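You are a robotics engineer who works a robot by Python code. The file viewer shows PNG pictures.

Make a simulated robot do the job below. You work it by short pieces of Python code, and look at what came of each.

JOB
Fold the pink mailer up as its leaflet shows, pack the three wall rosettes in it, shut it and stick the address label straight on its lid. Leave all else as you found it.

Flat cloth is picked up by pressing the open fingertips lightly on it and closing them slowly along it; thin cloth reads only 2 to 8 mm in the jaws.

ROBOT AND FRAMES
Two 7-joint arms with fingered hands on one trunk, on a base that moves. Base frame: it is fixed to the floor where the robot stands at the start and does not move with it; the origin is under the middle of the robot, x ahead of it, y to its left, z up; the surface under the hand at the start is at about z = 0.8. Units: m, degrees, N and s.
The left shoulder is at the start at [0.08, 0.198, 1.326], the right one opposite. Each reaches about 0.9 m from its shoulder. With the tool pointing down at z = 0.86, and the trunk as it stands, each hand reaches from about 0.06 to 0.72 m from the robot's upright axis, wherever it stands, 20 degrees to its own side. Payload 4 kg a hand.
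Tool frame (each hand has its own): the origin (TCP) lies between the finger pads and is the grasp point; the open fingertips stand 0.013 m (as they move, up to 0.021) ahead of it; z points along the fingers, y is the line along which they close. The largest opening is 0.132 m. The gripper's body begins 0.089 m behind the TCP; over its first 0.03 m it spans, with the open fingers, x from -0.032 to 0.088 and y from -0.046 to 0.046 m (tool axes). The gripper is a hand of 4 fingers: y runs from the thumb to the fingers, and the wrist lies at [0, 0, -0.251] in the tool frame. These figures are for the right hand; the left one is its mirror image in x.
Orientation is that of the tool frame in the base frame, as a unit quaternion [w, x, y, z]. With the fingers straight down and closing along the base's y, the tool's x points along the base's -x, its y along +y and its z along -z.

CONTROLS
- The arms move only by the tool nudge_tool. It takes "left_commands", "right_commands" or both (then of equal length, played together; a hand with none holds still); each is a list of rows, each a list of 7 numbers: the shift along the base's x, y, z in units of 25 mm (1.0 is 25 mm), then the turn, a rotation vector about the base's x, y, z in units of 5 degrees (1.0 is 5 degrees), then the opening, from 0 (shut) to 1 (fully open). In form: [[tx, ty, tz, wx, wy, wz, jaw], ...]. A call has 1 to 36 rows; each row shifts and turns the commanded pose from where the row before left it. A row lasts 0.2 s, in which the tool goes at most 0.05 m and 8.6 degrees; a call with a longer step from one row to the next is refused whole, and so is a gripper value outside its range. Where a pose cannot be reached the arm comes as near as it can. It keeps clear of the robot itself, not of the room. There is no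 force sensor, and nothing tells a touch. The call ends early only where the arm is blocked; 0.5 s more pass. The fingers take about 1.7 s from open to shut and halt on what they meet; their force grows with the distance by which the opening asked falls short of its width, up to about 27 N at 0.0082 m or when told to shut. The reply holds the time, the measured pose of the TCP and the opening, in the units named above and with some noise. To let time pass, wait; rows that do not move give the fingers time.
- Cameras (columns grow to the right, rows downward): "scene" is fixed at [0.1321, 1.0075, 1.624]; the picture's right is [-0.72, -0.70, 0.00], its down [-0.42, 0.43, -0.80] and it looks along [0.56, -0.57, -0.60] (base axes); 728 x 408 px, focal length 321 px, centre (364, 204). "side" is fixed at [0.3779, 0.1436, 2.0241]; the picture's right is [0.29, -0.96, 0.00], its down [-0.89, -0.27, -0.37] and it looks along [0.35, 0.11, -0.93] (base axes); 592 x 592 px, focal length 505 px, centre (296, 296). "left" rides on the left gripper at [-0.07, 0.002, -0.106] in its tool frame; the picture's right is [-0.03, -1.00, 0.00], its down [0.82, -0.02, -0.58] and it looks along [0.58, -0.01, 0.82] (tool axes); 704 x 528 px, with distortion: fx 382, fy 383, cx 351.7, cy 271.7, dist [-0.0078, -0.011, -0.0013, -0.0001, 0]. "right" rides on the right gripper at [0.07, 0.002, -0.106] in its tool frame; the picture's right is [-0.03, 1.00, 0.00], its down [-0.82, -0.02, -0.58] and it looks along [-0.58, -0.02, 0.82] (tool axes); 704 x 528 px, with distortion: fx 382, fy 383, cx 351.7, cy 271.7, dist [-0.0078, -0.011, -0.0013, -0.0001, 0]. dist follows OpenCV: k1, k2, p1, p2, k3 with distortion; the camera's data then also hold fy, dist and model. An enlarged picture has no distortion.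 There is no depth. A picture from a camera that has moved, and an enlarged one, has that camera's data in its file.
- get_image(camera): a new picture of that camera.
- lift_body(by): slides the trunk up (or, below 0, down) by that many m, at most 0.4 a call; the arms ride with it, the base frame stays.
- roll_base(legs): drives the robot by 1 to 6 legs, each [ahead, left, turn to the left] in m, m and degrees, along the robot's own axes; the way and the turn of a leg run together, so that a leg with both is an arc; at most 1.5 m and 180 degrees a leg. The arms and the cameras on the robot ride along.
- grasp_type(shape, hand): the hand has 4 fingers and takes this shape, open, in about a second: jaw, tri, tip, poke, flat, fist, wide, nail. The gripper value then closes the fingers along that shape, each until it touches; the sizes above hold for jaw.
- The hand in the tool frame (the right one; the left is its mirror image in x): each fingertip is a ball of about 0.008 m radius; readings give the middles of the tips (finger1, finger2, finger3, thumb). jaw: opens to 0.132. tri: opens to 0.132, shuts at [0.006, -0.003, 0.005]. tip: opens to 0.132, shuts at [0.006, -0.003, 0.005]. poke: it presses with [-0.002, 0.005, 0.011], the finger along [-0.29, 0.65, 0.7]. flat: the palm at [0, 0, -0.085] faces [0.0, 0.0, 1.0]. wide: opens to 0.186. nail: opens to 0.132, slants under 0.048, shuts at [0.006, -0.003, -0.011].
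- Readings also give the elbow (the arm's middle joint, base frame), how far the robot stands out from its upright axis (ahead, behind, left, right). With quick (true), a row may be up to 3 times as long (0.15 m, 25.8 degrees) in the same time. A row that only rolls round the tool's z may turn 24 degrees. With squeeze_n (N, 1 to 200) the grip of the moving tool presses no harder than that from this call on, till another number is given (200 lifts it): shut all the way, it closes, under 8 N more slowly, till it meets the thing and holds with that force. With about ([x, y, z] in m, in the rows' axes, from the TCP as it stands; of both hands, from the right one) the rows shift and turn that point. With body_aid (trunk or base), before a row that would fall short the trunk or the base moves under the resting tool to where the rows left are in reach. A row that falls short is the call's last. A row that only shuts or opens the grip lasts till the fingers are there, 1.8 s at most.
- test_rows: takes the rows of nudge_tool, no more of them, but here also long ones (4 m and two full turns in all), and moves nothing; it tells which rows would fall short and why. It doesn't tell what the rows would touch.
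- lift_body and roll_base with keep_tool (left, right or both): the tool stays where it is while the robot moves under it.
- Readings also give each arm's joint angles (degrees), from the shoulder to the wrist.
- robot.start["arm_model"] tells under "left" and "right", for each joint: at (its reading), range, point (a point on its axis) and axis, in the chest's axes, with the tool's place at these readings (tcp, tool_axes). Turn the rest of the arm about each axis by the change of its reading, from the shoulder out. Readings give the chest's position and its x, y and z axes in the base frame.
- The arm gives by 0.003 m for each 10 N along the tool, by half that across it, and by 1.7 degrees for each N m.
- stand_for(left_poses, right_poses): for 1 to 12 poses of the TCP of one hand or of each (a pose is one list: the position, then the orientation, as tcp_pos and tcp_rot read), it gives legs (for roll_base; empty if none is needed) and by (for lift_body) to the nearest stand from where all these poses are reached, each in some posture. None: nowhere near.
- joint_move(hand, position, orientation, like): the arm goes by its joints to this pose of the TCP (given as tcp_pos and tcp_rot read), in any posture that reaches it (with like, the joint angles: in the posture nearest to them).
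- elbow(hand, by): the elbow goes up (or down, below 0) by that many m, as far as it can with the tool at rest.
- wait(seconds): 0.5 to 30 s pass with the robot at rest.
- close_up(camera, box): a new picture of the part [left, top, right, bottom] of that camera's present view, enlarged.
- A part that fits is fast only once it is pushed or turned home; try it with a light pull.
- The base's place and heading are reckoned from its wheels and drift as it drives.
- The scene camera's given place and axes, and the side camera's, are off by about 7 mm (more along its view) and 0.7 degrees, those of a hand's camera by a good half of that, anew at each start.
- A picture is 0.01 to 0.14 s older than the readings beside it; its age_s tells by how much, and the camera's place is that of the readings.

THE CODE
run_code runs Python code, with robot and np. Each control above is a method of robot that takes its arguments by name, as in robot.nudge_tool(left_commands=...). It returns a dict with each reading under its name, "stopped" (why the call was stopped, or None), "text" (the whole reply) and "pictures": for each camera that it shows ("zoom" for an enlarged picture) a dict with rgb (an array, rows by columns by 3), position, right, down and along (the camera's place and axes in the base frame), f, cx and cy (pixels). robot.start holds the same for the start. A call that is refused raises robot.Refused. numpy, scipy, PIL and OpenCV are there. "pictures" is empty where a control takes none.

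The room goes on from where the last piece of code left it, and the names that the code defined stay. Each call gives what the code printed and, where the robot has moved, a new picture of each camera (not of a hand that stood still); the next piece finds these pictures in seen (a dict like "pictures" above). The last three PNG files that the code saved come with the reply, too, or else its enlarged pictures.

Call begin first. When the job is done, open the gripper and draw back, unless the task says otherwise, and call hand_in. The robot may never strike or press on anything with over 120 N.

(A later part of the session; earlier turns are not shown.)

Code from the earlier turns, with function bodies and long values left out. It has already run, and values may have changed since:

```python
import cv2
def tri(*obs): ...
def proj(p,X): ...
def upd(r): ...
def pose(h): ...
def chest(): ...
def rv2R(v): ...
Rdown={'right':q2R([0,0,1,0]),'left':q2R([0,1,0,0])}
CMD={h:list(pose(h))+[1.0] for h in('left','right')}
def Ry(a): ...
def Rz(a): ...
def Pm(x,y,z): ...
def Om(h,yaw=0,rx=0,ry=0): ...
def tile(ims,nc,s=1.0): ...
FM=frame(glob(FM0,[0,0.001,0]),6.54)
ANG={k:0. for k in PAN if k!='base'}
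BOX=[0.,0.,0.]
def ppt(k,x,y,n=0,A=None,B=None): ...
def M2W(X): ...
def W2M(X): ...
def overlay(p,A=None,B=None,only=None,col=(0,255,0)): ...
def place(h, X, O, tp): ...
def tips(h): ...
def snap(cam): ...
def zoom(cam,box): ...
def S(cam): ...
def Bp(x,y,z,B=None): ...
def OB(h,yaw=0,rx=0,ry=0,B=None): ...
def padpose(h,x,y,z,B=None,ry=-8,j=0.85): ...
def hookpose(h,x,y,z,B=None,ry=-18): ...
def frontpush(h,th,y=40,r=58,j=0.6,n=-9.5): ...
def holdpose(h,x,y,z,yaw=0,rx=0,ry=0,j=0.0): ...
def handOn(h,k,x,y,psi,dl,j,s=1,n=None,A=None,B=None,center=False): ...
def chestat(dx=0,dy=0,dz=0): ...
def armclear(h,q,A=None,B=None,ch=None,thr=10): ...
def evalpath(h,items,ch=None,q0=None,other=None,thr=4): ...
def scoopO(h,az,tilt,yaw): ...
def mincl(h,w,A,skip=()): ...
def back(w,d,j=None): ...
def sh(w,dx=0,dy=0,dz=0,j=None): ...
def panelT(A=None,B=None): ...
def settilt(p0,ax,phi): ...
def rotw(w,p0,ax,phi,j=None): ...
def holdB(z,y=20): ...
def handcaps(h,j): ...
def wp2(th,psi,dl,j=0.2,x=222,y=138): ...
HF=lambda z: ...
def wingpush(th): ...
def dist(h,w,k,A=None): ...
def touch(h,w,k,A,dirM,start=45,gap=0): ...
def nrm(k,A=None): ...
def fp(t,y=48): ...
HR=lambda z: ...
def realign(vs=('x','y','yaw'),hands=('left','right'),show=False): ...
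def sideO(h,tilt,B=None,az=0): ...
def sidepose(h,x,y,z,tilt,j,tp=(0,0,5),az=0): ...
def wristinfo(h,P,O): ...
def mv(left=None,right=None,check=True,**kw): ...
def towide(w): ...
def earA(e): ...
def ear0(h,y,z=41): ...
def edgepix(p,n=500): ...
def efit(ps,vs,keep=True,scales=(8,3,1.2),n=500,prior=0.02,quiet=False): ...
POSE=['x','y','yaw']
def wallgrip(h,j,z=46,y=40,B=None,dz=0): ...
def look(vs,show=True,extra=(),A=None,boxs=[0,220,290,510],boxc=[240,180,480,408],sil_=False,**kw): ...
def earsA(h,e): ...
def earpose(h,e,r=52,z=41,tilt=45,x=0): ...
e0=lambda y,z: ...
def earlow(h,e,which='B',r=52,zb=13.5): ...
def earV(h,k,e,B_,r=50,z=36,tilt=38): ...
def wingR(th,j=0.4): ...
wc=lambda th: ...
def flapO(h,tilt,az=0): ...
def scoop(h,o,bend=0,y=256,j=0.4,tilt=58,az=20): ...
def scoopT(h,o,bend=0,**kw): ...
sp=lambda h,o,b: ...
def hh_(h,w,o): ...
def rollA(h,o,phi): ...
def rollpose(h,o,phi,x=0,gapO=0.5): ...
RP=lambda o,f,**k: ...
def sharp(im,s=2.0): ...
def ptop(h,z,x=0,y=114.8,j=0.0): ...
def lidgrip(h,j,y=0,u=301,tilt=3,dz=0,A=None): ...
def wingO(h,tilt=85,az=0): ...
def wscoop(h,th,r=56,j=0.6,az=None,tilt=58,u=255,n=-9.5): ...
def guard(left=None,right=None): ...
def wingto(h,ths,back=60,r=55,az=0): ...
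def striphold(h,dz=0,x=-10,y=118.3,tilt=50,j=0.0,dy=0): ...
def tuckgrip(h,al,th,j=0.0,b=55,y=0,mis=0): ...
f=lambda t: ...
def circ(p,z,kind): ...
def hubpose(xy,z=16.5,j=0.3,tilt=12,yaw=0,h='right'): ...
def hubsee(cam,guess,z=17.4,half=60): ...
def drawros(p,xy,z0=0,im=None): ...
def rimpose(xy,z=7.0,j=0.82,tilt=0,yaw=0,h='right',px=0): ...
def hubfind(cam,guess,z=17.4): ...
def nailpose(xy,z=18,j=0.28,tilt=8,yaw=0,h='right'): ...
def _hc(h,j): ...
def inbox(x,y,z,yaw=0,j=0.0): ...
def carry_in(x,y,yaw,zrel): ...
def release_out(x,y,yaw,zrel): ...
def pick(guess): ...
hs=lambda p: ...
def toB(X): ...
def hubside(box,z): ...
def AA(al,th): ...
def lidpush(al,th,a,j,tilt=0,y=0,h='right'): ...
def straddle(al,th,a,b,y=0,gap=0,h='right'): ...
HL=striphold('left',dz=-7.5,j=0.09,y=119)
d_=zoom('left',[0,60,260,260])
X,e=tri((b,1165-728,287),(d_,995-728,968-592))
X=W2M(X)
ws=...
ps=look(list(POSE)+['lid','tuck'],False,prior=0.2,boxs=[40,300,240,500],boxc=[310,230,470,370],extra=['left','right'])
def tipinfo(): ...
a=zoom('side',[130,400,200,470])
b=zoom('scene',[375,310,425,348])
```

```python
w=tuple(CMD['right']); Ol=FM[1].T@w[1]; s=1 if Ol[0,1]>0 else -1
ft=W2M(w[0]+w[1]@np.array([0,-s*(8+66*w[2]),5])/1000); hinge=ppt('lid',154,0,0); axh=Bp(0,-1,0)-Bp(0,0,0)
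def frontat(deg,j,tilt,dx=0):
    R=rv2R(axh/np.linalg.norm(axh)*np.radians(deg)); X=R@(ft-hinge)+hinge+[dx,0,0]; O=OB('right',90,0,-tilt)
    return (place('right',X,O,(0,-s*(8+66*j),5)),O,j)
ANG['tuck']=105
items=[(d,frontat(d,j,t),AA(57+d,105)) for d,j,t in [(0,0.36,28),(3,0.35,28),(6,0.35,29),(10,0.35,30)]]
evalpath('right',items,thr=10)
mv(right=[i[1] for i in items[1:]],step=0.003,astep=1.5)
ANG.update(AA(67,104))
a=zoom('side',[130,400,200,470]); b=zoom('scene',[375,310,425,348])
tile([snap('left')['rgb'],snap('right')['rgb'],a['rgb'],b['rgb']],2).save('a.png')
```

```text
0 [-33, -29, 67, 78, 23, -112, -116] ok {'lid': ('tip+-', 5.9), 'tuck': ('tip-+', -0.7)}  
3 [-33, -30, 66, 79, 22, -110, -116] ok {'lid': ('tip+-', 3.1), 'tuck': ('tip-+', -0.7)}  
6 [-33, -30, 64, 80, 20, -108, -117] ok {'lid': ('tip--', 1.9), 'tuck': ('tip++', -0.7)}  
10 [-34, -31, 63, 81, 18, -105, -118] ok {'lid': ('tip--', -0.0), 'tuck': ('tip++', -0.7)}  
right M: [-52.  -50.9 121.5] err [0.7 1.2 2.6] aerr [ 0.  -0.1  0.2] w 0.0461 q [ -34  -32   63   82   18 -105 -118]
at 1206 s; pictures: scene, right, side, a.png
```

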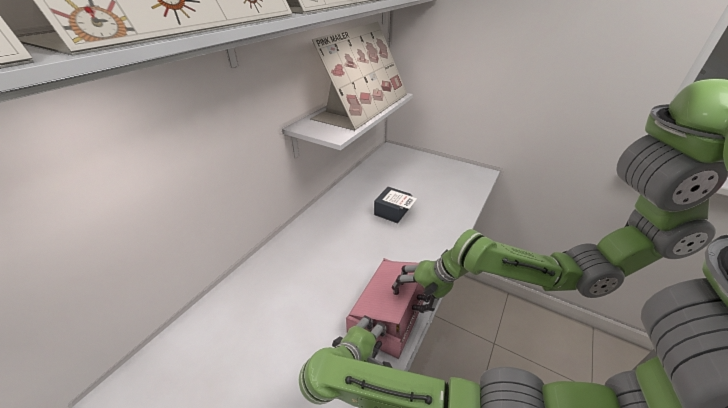

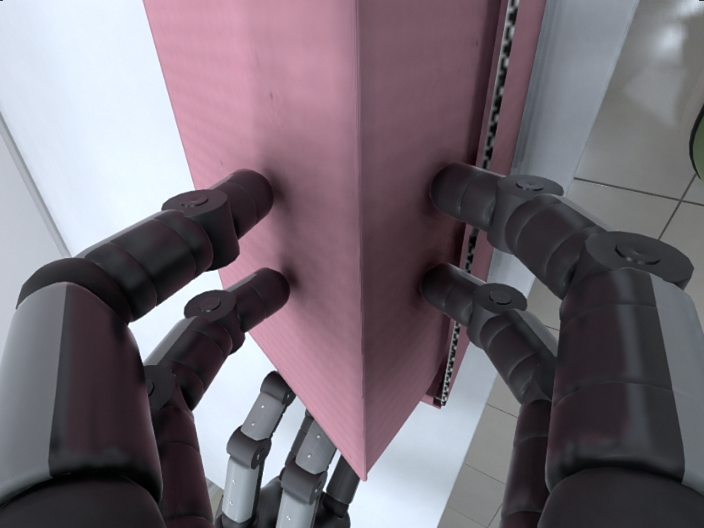

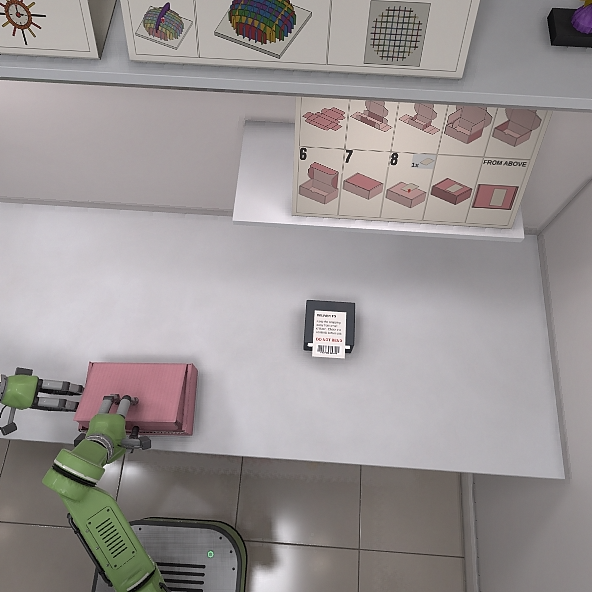

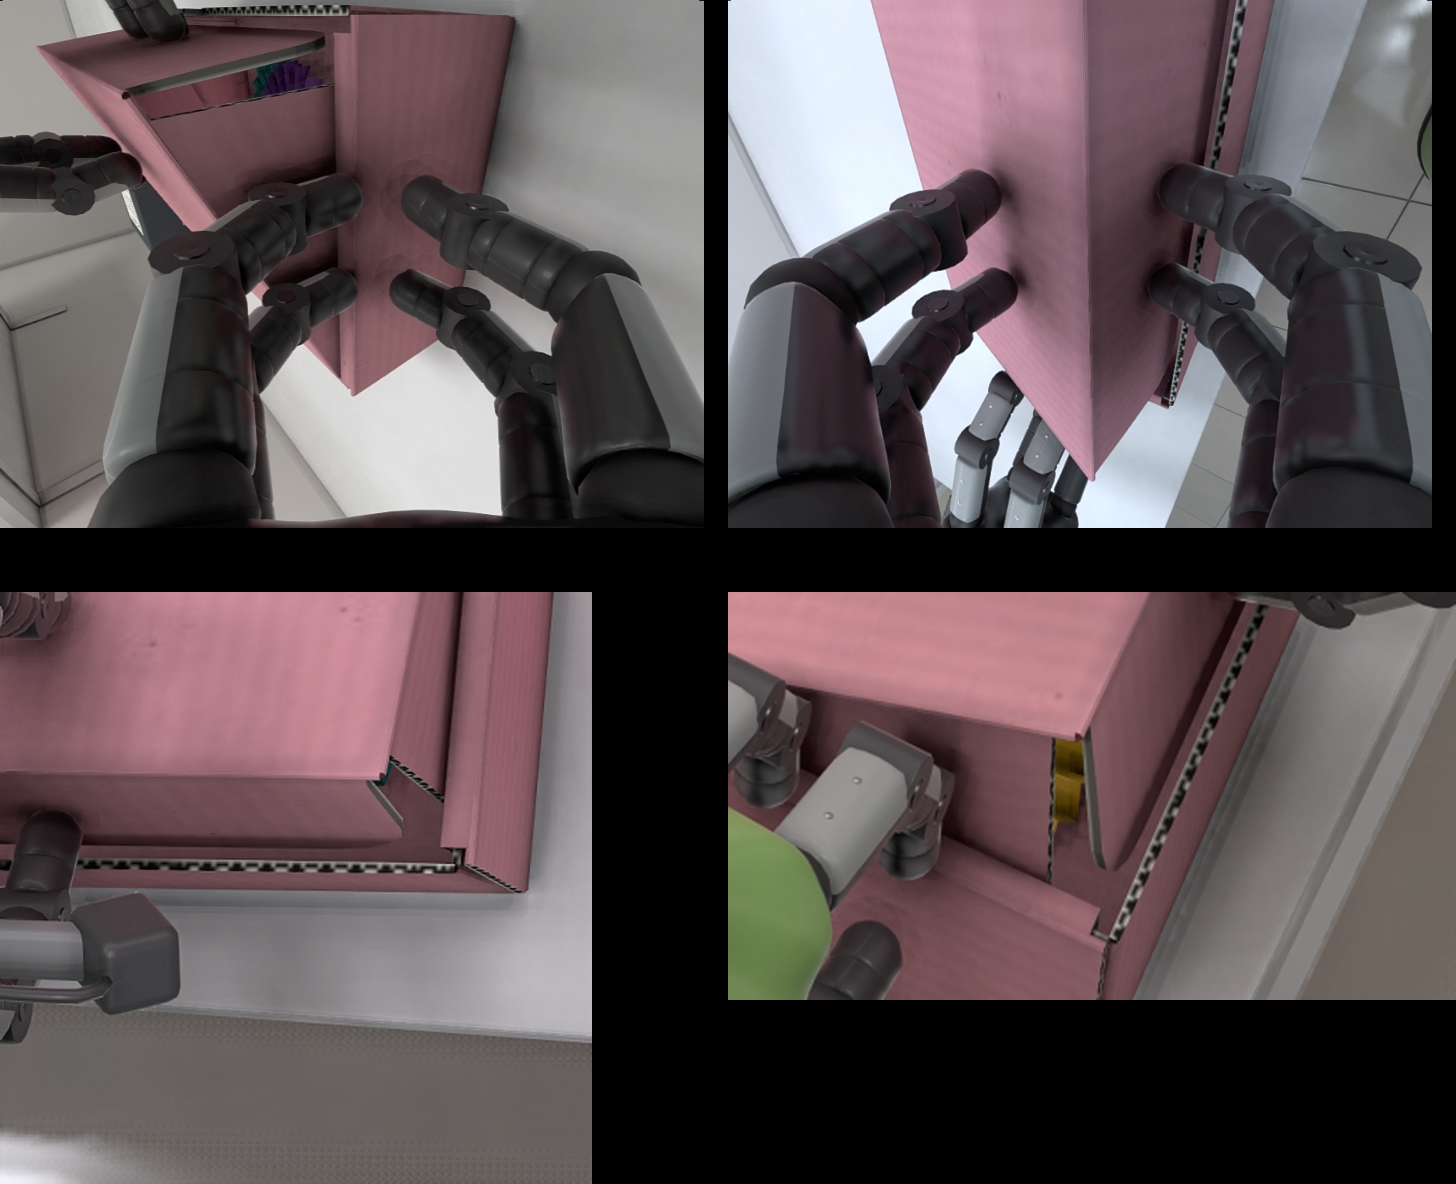

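```python
ANG.update(AA(65,104))
ps=look(['lid','tuck'],False,prior=0.2,boxs=[40,300,240,500],boxc=[310,230,470,370],extra=['left','right']); print(tipinfo())
T=tips('right'); print(np.array([[*toB(t),t[2]] for t in T]).round(1))
items=[((al,th,b),*straddle(al,th,a,b)[:2]) for al,th,a,b in [(67,104,39,44),(69.5,103,39,38),(72,101.5,39,32)]]
evalpath('right',items,thr=10); print([straddle(al,th,a,b)[2:] for al,th,a,b in [(67,104,39,44),(69.5,103,39,38),(72,101.5,39,32)]],[W2M(i[1][0]).round(1) for i in items])
```

```text
{'lid': 68.1, 'tuck': 100.5} median px 1.51
(np.float64(-74.9), np.float64(69.5), np.float64(-77.0), np.float64(77.8))
[[-72.  -15.5 101.2]
 [-72.1  19.7 100.6]
 [-17.8  20.  132.6]
 [-17.2 -15.9 132. ]]
(67, 104, 44) [-35, -33, 61, 83, 14, -101, -118] ok {'F': ('tip++', 7.9), 'lid': ('tip--', -0.1), 'tuck': ('tip-+', -0.1)}  
(69.5, 103, 38) [-34, -32, 62, 82, 17, -103, -118] ok {'F': ('tip-+', 7.3), 'lid': ('tip+-', -0.1), 'tuck': ('tip++', -0.1)}  
(72, 101.5, 32) [-33, -31, 63, 79, 20, -107, -117] ok {'F': ('tip++', 6.7), 'lid': ('tip+-', -0.1), 'tuck': ('tip-+', -0.1)}  
[(32, np.float64(0.38)), (30, np.float64(0.35)), (28, np.float64(0.33))] [array([-53.9, -53.3, 116.6]), array([-55.1, -53.3, 114.3]), array([-56.3, -53.4, 112. ])]
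at 1206 s; pictures: 1605_zoom.png, 1606_zoom.png
```

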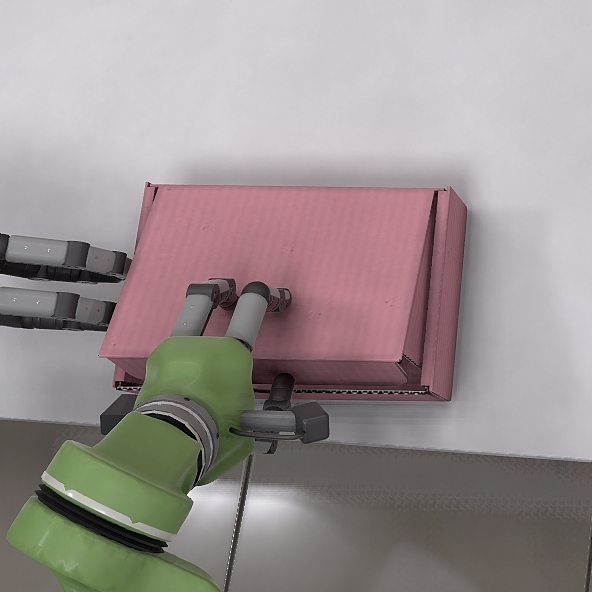

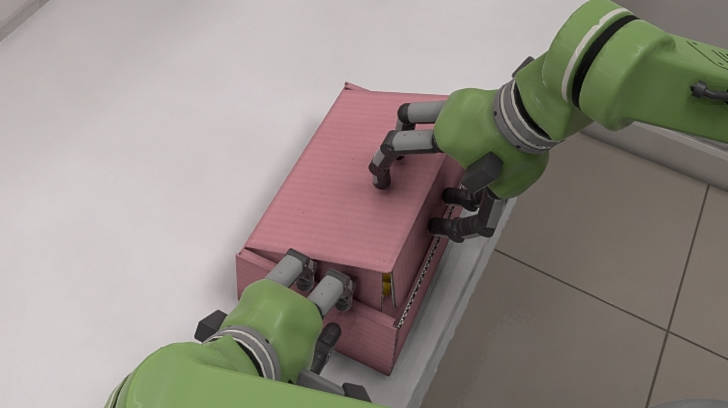

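```python
mv(right=[straddle(69.5,103,39,38)[0],straddle(72,101.5,39,32)[0]],step=0.003,astep=1.5,jstep=0.06)
l0=snap('left')
ws=[lidpush(al,100,38,j,t)[0] for al,j,t in [(73,0.4,20),(75,0.45,10),(78,0.5,3),(82,0.5,0)]]
evalpath('right',[(i,w,AA(a,98)) for i,(w,a) in enumerate(zip(ws,(73,75,78,82)))],other=HL,thr=6)
mv(right=ws,step=0.004,astep=3,jstep=0.06)
a=zoom('side',[130,400,200,470]); b=zoom('scene',[375,310,425,348])
tile([l0['rgb'],snap('left')['rgb'],a['rgb'],b['rgb']],2).save('a.png')
```

```text
right M: [-56.6 -52.1 113.1] err [-0.3  1.2  1.1] aerr [ 0.1 -0.6  0.1] w 0.0444 q [ -34  -32   63   81   19 -106 -117]
0 [-31, -28, 67, 73, 29, -116, -114] ok {'lid': ('tip+-', -0.1)}  (92.1, 'tip-+', 'tip--')
1 [-29, -23, 72, 62, 41, -128, -109] ok {'lid': ('tip+-', -0.1)}  (90.8, 'tip-+', 'tip--')
2 [-27, -18, 74, 53, 49, -135, -105] ok {'lid': ('tip--', -0.1)}  (89.1, 'tip-+', 'tip--')
3 [-26, -16, 74, 49, 52, -137, -104] ok {'lid': ('tip+-', -0.1)}  (87.2, 'tip-+', 'tip--')
right M: [-73.5 -52.9 108.7] err [1.9 1.2 0.6] aerr [ 0.3 -0.2  0.2] w 0.0669 q [ -26  -18   76   50   52 -137 -104]
at 1210 s; pictures: scene, right, side, a.png
```

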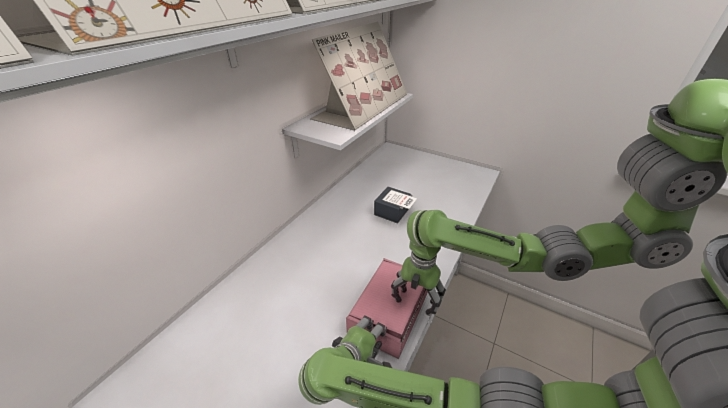

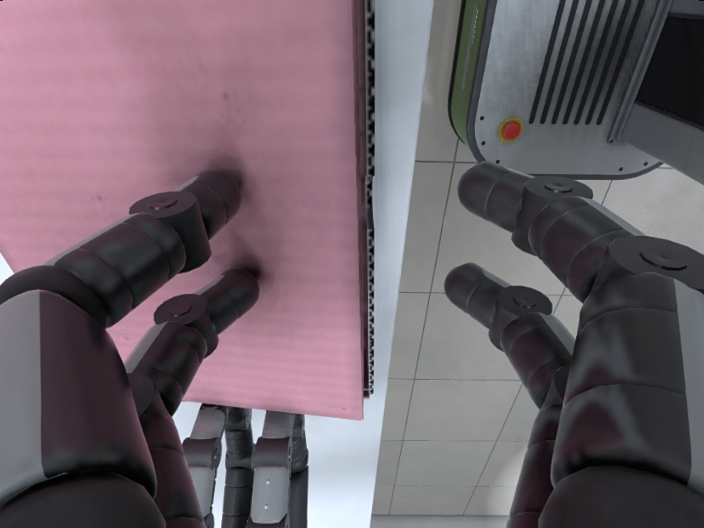

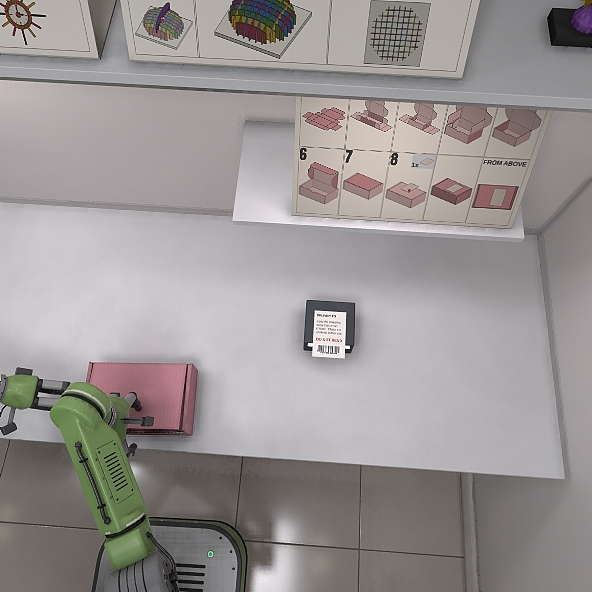

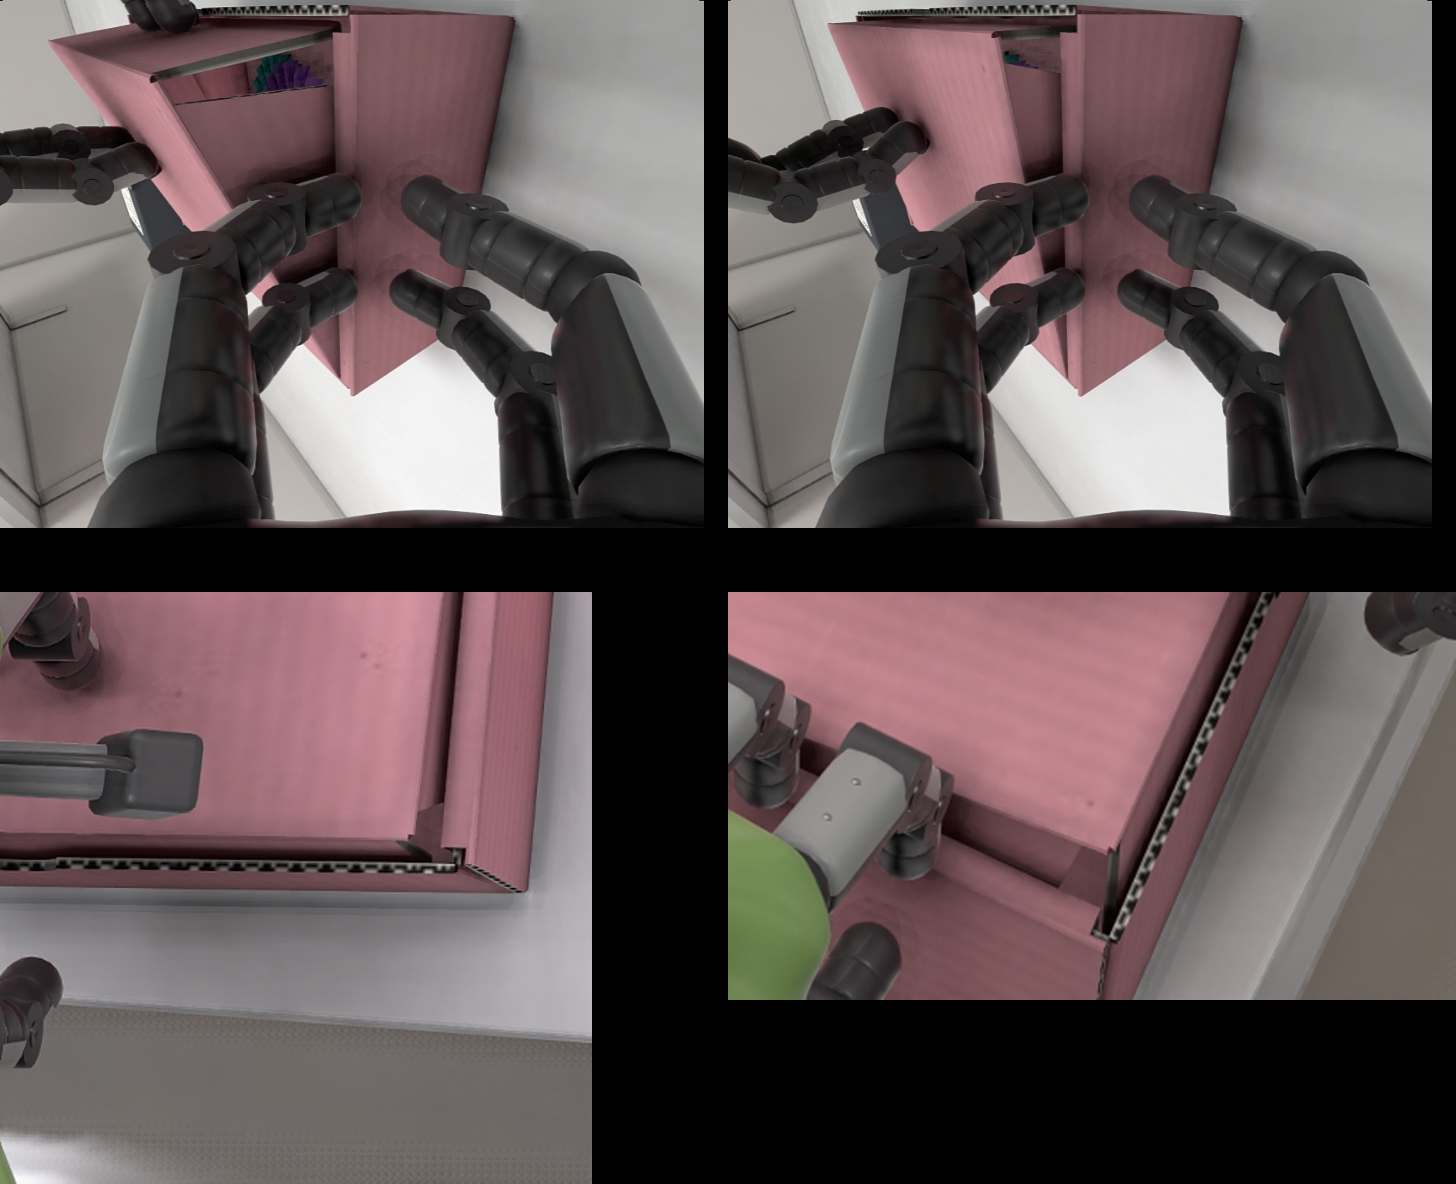

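```python
ims=[]
for al in (86,89,90.5,92,93.5):
    mv(right=[lidpush(al,90,36,0.5,0)[0]],step=0.003,quiet=True); upd(robot.wait(seconds=0.5)); T=tips('right'); print(al,T[2:,2].round(1),(W2M(pose('right')[0])-W2M(CMD['right'][0])).round(1))
    if al in (90.5,93.5): ims.append(zoom('left',[120,0,440,240])['rgb'])
w=tuple(CMD['right'])
mv(right=[sh(w,0,0,25)],step=0.004); upd(robot.wait(seconds=1.5))
ims.append(zoom('left',[120,0,440,240])['rgb']); ims.append(zoom('scene',[375,310,425,348])['rgb'])
tile(ims,2).save('a.png')
```

```text
86 [97.2 96.2] [-1.2  0.7  0.9]
89 [90.5 89.5] [-0.6  0.1  0.1]
90.5 [88.6 88. ] [-2.   1.1  1.5]
92 [86.7 86.3] [-0.7  1.7  2.6]
93.5 [85.7 85.2] [0.7 1.9 4.3]
right M: [-80.4 -54.8 112.1] err [-0.2 -0.4  1.4] aerr [ 0.2 -0.1  0.3] w 0.0662 q [ -27  -19   77   50   52 -137 -104]
at 1219 s; pictures: scene, right, side, a.png
```

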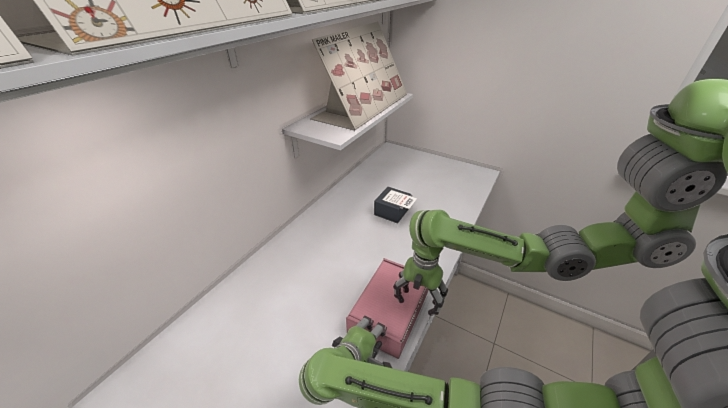

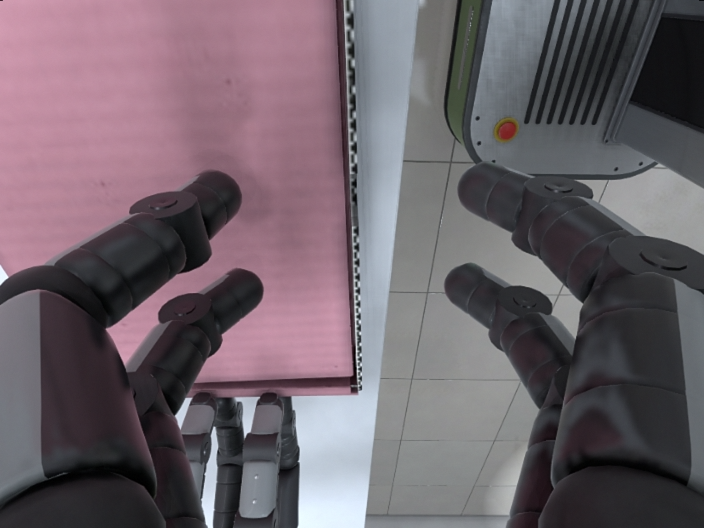

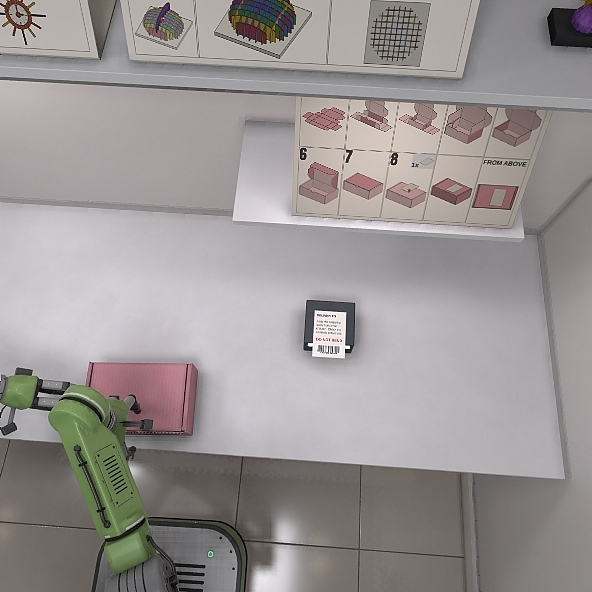

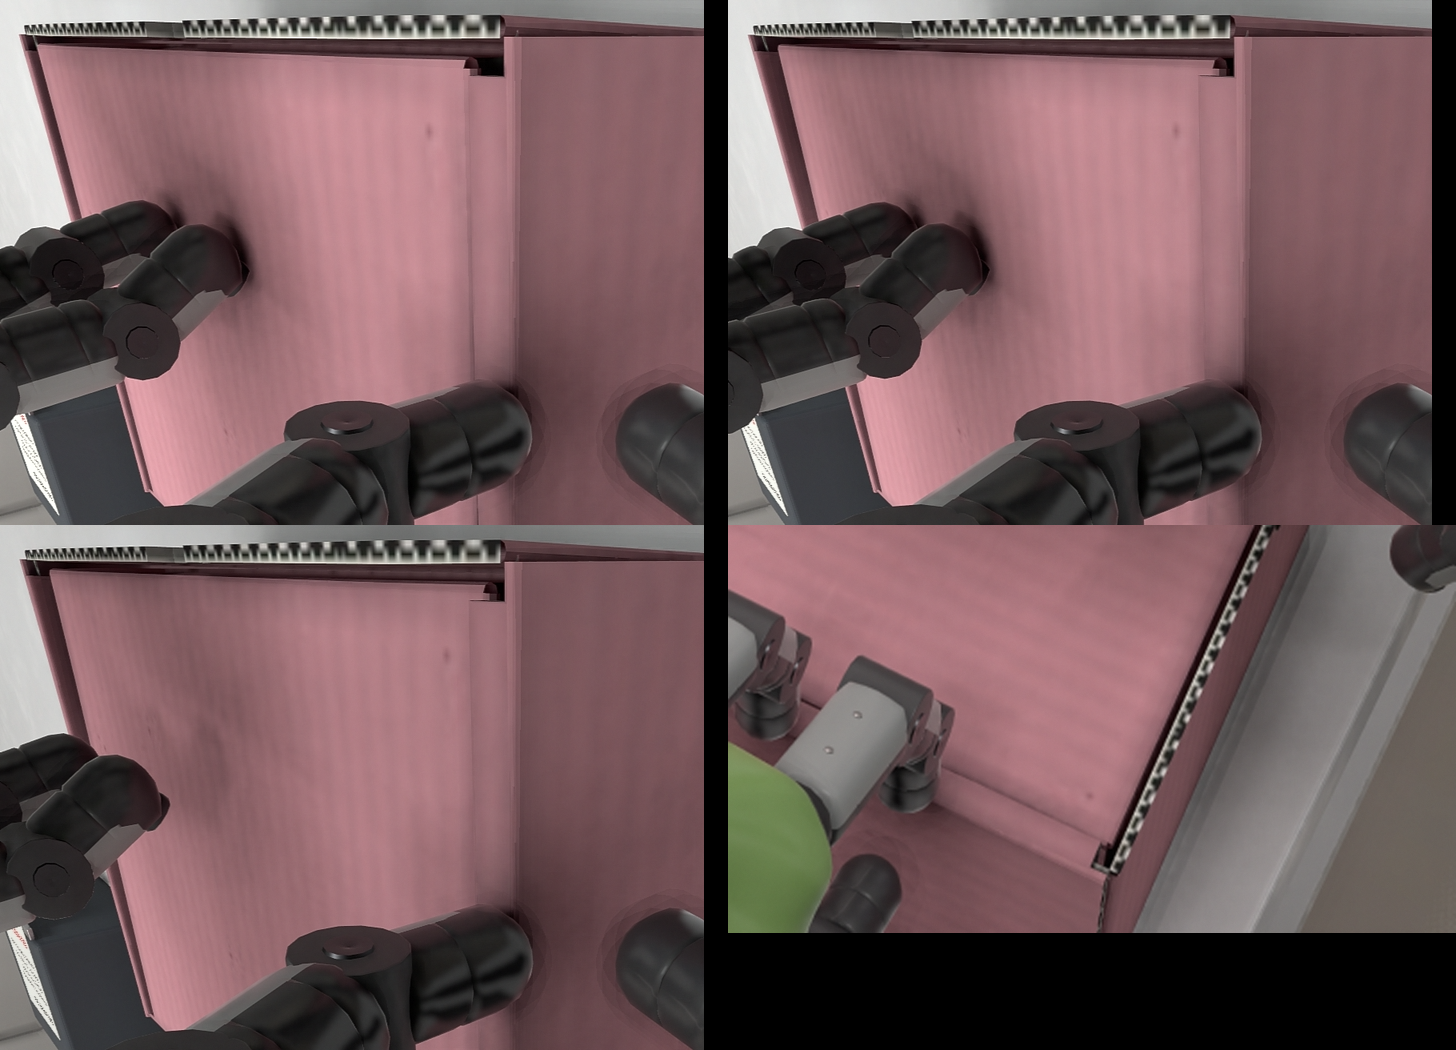

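```python
mv(left=[striphold('left',dz=15,j=0.09,y=119),striphold('left',dz=60,j=0.09,y=119,dy=80)],step=0.01)
mv(right=[sh(tuple(CMD['right']),0,0,25),(Pm(-20,-290,170),Om('right',45,0,-10),0.5)],step=0.025,astep=8)
ANG.update(AA(91,88)); ANG.update(wL=90,wR=90)
ps=look(list(POSE),False,prior=0.3,boxs=[40,300,240,500],boxc=[310,230,470,370])
a=zoom('side',[380,150,540,230]); b=zoom('side',[295,292,365,362]); c_=zoom('scene',[366,182,426,226])
tile([overlay(ps[0],only=['lid','F','oL','oR','B']),a['rgb'],b['rgb'],c_['rgb']],2).save('a.png')
```

```text
left M: [-22.4 159.2 143.5] err [ 1.4 -0.8  2.9] aerr [-0.1 -0.1  0.1] w 0.0123 q [  25   -6   75   23  102 -140  -49]
right M: [ -20.7 -287.8  170.3] err [-0.7  2.2  0.3] aerr [-0.  -0.2  0.3] w 0.0662 q [   8  -26   86   56   51 -135  -92]
{'x': -4.7, 'y': -51.5, 'yaw': 3.4} median px 0.61
at 1226 s; pictures: scene, right, left, side, a.png
```

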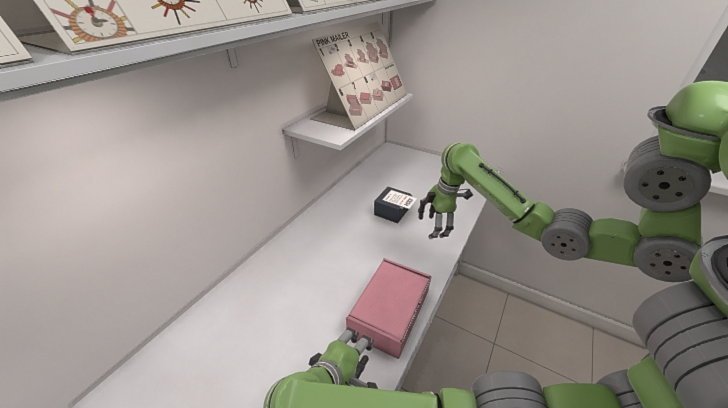

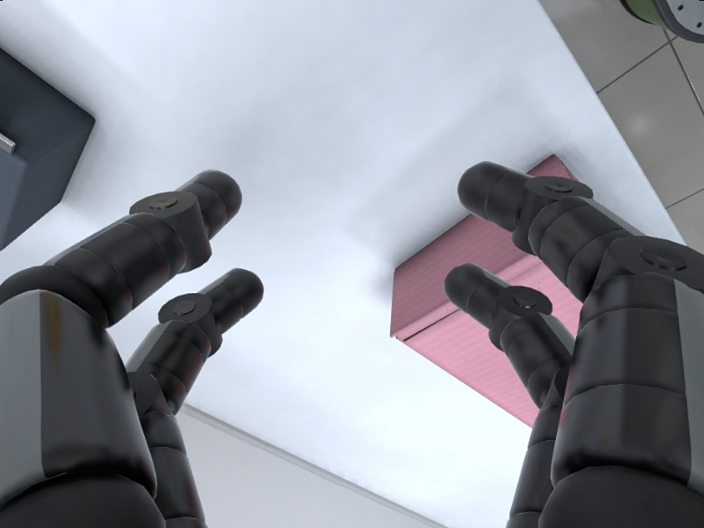

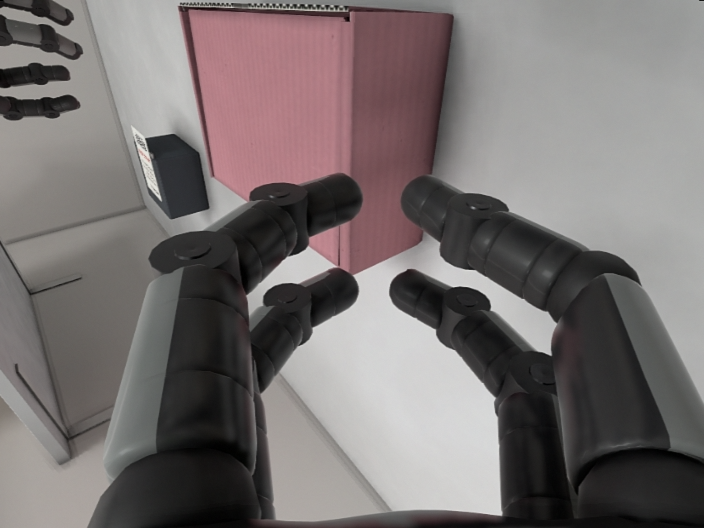

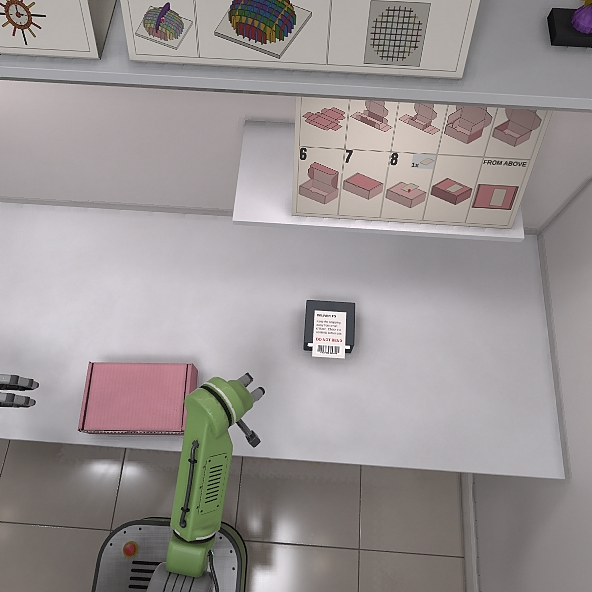

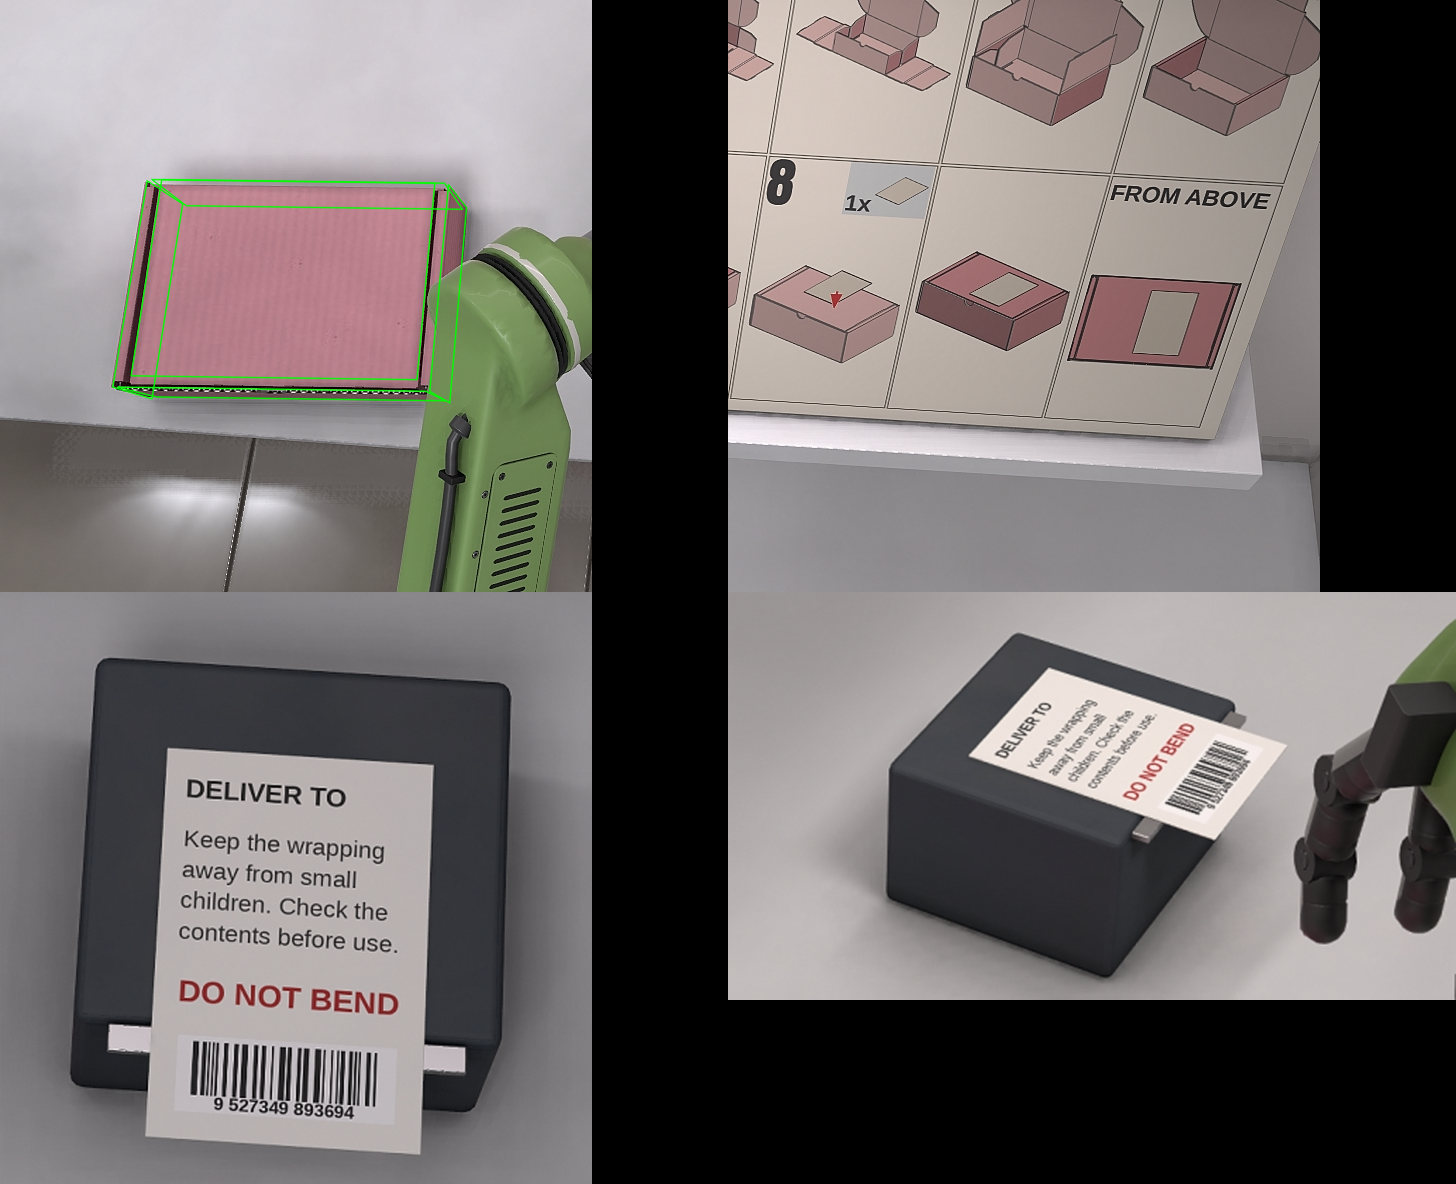

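```python
L=zoom('side',[466,166,526,226]); L2=zoom('side',[424,162,484,222])
tile([L['rgb'],L2['rgb']],2,1.25).save('a.png')
cs_side={'BL':(168,749-592),'BR':(434,765-592),'FR':(420,1154-592),'FL':(146,1136-592)}
cs_sc={'BL':(969-728,756-592),'BR':(1049-728,668-592),'FR':(1287-728,744-592),'FL':(1217-728,840-592)}
LC={}
for k in cs_side:
    X,e=tri((b,*cs_side[k]),(c_,*cs_sc[k])); LC[k]=W2M(X); print(k,LC[k].round(1),np.round(e,4))
print(np.linalg.norm(LC['BL']-LC['BR']),np.linalg.norm(LC['FL']-LC['FR']),np.linalg.norm(LC['BL']-LC['FL']),np.linalg.norm(LC['BR']-LC['FR']))
for nm,u1,u2 in [('barFL',(108,1050-592),(1143-728,836-592)),('barFR',(466,1072-592),(1246-728,717-592)),('topBL',(99,662-592),(893-728,765-592)),('topBR',(508,686-592),(1018-728,635-592)),('topFL',(82,1018-592),(1122-728,843-592))]:
    X,e=tri((b,*u1),(c_,*u2)); print(nm,W2M(X).round(1),np.round(e,4))
```

```text
BL [ 228.8 -442.2   77.5] [0.0004 0.0004]
BR [ 229.1 -517.9   77.8] [0.0002 0.0002]
FR [ 115.5 -518.    78.5] [0.0004 0.0004]
FL [ 114.8 -442.8   77.7] [0.0001 0.0001]
75.75461922268647 75.21689618809614 114.03563455753496 113.66650863879937
barFL [ 140.5 -430.6   76.8] [0.0016 0.0016]
barFR [ 139.9 -530.1   76.5] [0.0001 0.0001]
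topBL [ 254.  -420.9   76.8] [0.0003 0.0003]
topBR [ 255.5 -538.6   74.5] [0.0003 0.0003]
topFL [ 147.9 -423.    76.1] [0.0002 0.0002]
at 1226 s; pictures: a.png
```

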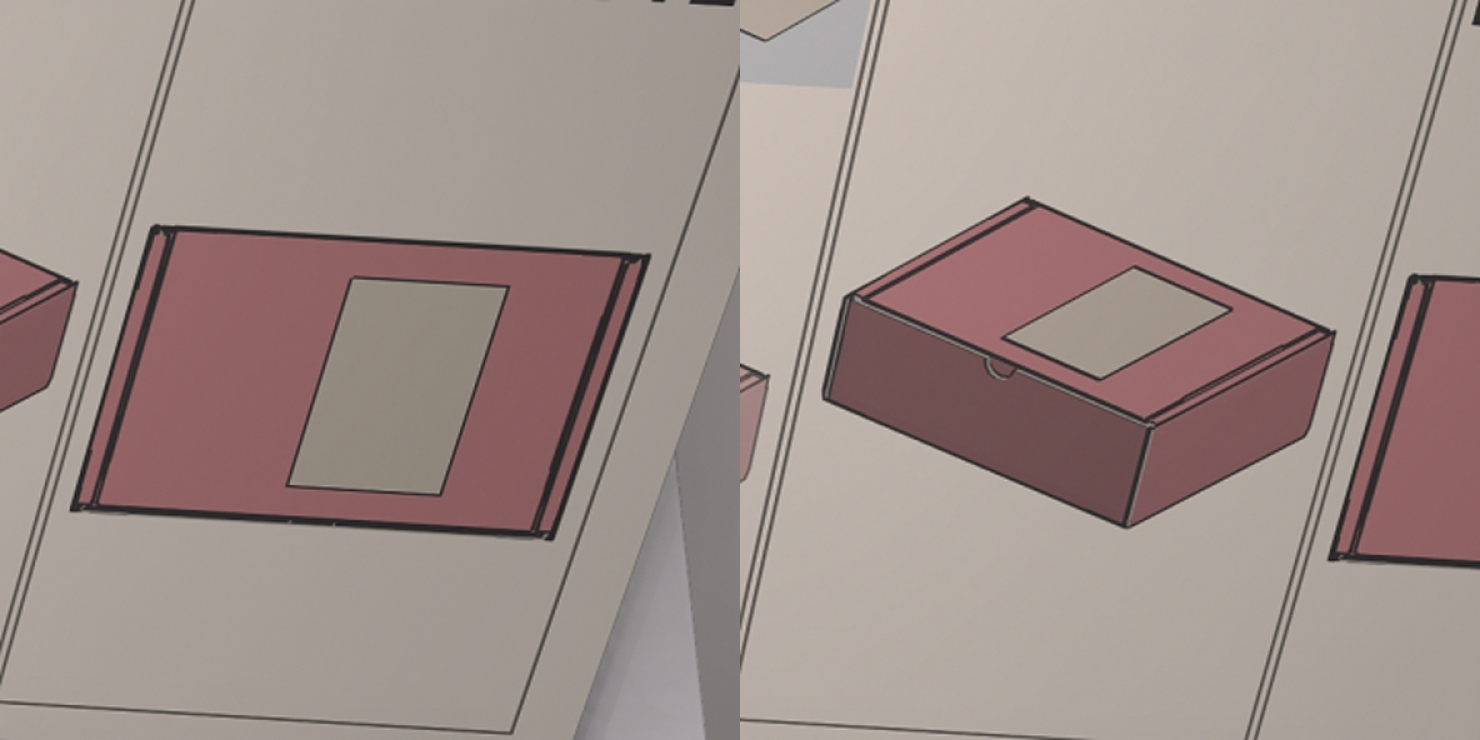

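```python
src=np.float32([(152,226),(650,256),(552,540),(71,511)]); dst=np.float32([(78.5,119.3),(78.5,-119.3),(-78.5,-119.3),(-78.5,119.3)])
H=cv2.getPerspectiveTransform(src,dst); q=cv2.perspectiveTransform(np.float32([[(353,278),(509,287),(441,495),(287,486)]]),H)[0]
print(q.round(1),q.mean(0))
src=np.float32([(1028,198),(1335,332),(1152,427),(846,295)]); H=cv2.getPerspectiveTransform(src,dst); q=cv2.perspectiveTransform(np.float32([[(1135,267),(1232,310),(1101,379),(1003,337)]]),H)[0]
print(q.round(1),q.mean(0))
```

```text
[[ 57.5  17.2]
 [ 57.7 -57.9]
 [-57.1 -58.1]
 [-57.3  17.9]] [  0.2198 -20.2257]
[[ 58.7  18.7]
 [ 58.1 -57.4]
 [-54.9 -57.9]
 [-55.2  18.3]] [  1.6696 -19.5777]
at 1226 s; pictures: none, as the robot has not moved
```

```python
def labO(incl=0,yaw=0,side=1): return FM[1]@Rz(yaw)@Ry(-(90-incl))@Rz(90*side)@Rdown['right']
def labpick(dx=0,dz=0,j=0.0,incl=0,side=1):
    O=labO(incl,0.2,side); return (place('right',(127+dx,-480.3,77.8+dz),O,(0,0,3)),O,j)
def labplace(incl=16,dz=0,j=0.0,side=1):
    O=labO(incl,BOX[2],side); return (place('right',Bp(57,-20,79+dz),O,(0,0,3+102)),O,j)
c,Rc=chest(); print(W2M(c))
for cx,cy,cz in [(-525,-44,470),(-600,-44,400),(-680,-44,400),(-680,-130,400),(-680,-130,330),(-640,-200,330)]:
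    ch=(Pm(cx,cy,cz),Rc); print(cx,cy,cz)
    for side,q0 in((1,[20,-10,40,70,-40,-50,-110]),(-1,[20,-10,40,70,-40,-50,60])):
        evalpath('right',[('pick',labpick(side=side),None),('pre',labpick(-40,side=side),None),('place',labplace(side=side),None)],ch=ch,q0=q0,thr=10)
```

```text
[-523.8311  -43.4821  517.5   ]
-525 -44 470
pick [37, -8, 60, 16, -76, 49, -137] ok {}  
pre [41, -18, 67, 19, -80, 53, -136] ok {}  
place [-44, -53, 57, 87, -51, -52, -96] ok {'F': ('mid-+', 0.6), 'lid': ('mid++', 4.7), 'tuck': ('mid-+', 4.7)}  
pick [37, -8, 63, 10, -75, 51, 40] ok {}  
pre [41, -18, 71, 12, -79, 54, 41] ok {}  
place [-44, -51, 54, 90, -50, -52, 82] ok {'F': ('mid+-', 0.6), 'lid': ('mid+-', 4.7), 'tuck': ('mid--', 4.7)}  
-600 -44 400
pick [32, 4, 65, 4, -74, 41, -132] ok {}  
pre [35, -8, 76, 5, -78, 44, -131] ok {}  
place [-33, -62, 94, 61, -46, -41, -109] ok {'F': ('mid-+', 0.6), 'lid': ('mid++', 4.7), 'tuck': ('mid-+', 4.7)}  
pick [32, 4, 65, 3, -74, 41, 47] ok {}  
pre [35, -8, 76, 4, -77, 44, 49] ok {}  
place [-33, -61, 93, 61, -46, -41, 70] ok {'F': ('mid+-', 0.6), 'lid': ('mid+-', 4.7), 'tuck': ('mid--', 4.7)}  
-680 -44 400
pick [27, 32, 32, 5, -65, 39, -139] ok {}  
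pre [29, 17, 51, 3, -70, 40, -135] ok {}  
place [-26, -42, 93, 42, -41, -34, -119] ok {'F': ('mid-+', 0.6), 'lid': ('mid++', 4.7), 'tuck': ('mid-+', 4.7)}  
pick [27, 32, 32, 6, -66, 39, 41] ok {}  
pre [29, 17, 51, 3, -70, 40, 45] ok {}  
place [-26, -42, 93, 42, -41, -34, 61] ok {'F': ('mid+-', 0.6), 'lid': ('mid+-', 4.7), 'tuck': ('mid--', 4.7)}  
-680 -130 400
pick [18, 17, 48, 8, -56, 28, -142] ok {}  
pre [20, 3, 63, 8, -60, 29, -138] ok {}  
place [-37, -25, 81, 39, -45, -47, -107] ok {'F': ('mid-+', 0.6), 'lid': ('mid++', 4.7), 'tuck': ('mid-+', 4.7)}  
pick [18, 18, 50, 4, -53, 30, 35] ok {}  
pre [20, 4, 65, 3, -57, 30, 38] ok {}  
place [-37, -24, 78, 44, -43, -48, 71] ok {'F': ('mid+-', 0.6), 'lid': ('mid+-', 4.7), 'tuck': ('mid--', 4.7)}  
-680 -130 330
pick [18, 11, 67, 3, -69, 24, -124] ok {}  
pre [20, -3, 80, 3, -72, 25, -122] ok {}  
place [-37, -28, 93, 38, -37, -52, -115] ok {'F': ('mid-+', 0.6), 'lid': ('mid++', 4.7), 'tuck': ('mid-+', 4.7)}  
pick [18, 22, 15, 64, 68, -24, -54] ok {}  
pre [20, 12, 20, 71, 64, -27, -48] ok {}  
place [-37, -10, 51, 77, -23, -65, 54] ok {'F': ('mid+-', 0.6), 'lid': ('mid+-', 4.7), 'tuck': ('mid--', 4.7)}  
-640 -200 330
pick [11, -9, 86, 3, -54, 17, -135] ok {}  
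pre [12, -23, 94, 11, -61, 17, -128] ok {}  
place [-48, -22, 90, 34, -42, -62, -103] ok {'F': ('mid-+', 0.6), 'lid': ('mid++', 4.7), 'tuck': ('mid-+', 4.7)}  
pick [11, 2, 36, 65, 48, -19, -37] ok {}  
pre [12, -8, 40, 72, 47, -21, -35] ok {}  
place [-48, -12, 62, 63, -33, -70, 68] ok {'F': ('mid+-', 0.6), 'lid': ('mid+-', 4.7), 'tuck': ('mid--', 4.7)}
at 1226 s; pictures: none, as the robot has not moved
```

```python
print(BOX, chest())
p=snap('side'); s=snap('scene')
from PIL import Image
Image.fromarray(p['rgb']).save('a.png'); Image.fromarray(s['rgb']).save('b.png')
z=zoom('side',[40,300,240,500]); Image.fromarray(z['rgb']).save('c.png')
```

```text
[-4.68757819112865, -51.508004172563005, 3.370119407915707] (array([-0.043 ,  0.4374,  1.3175]), array([[ 0.9745, -0.2244,  0.0019],
       [ 0.2244,  0.9745,  0.0007],
       [-0.002 , -0.0002,  1.    ]]))
at 1226 s; pictures: a.png, b.png, c.png
```

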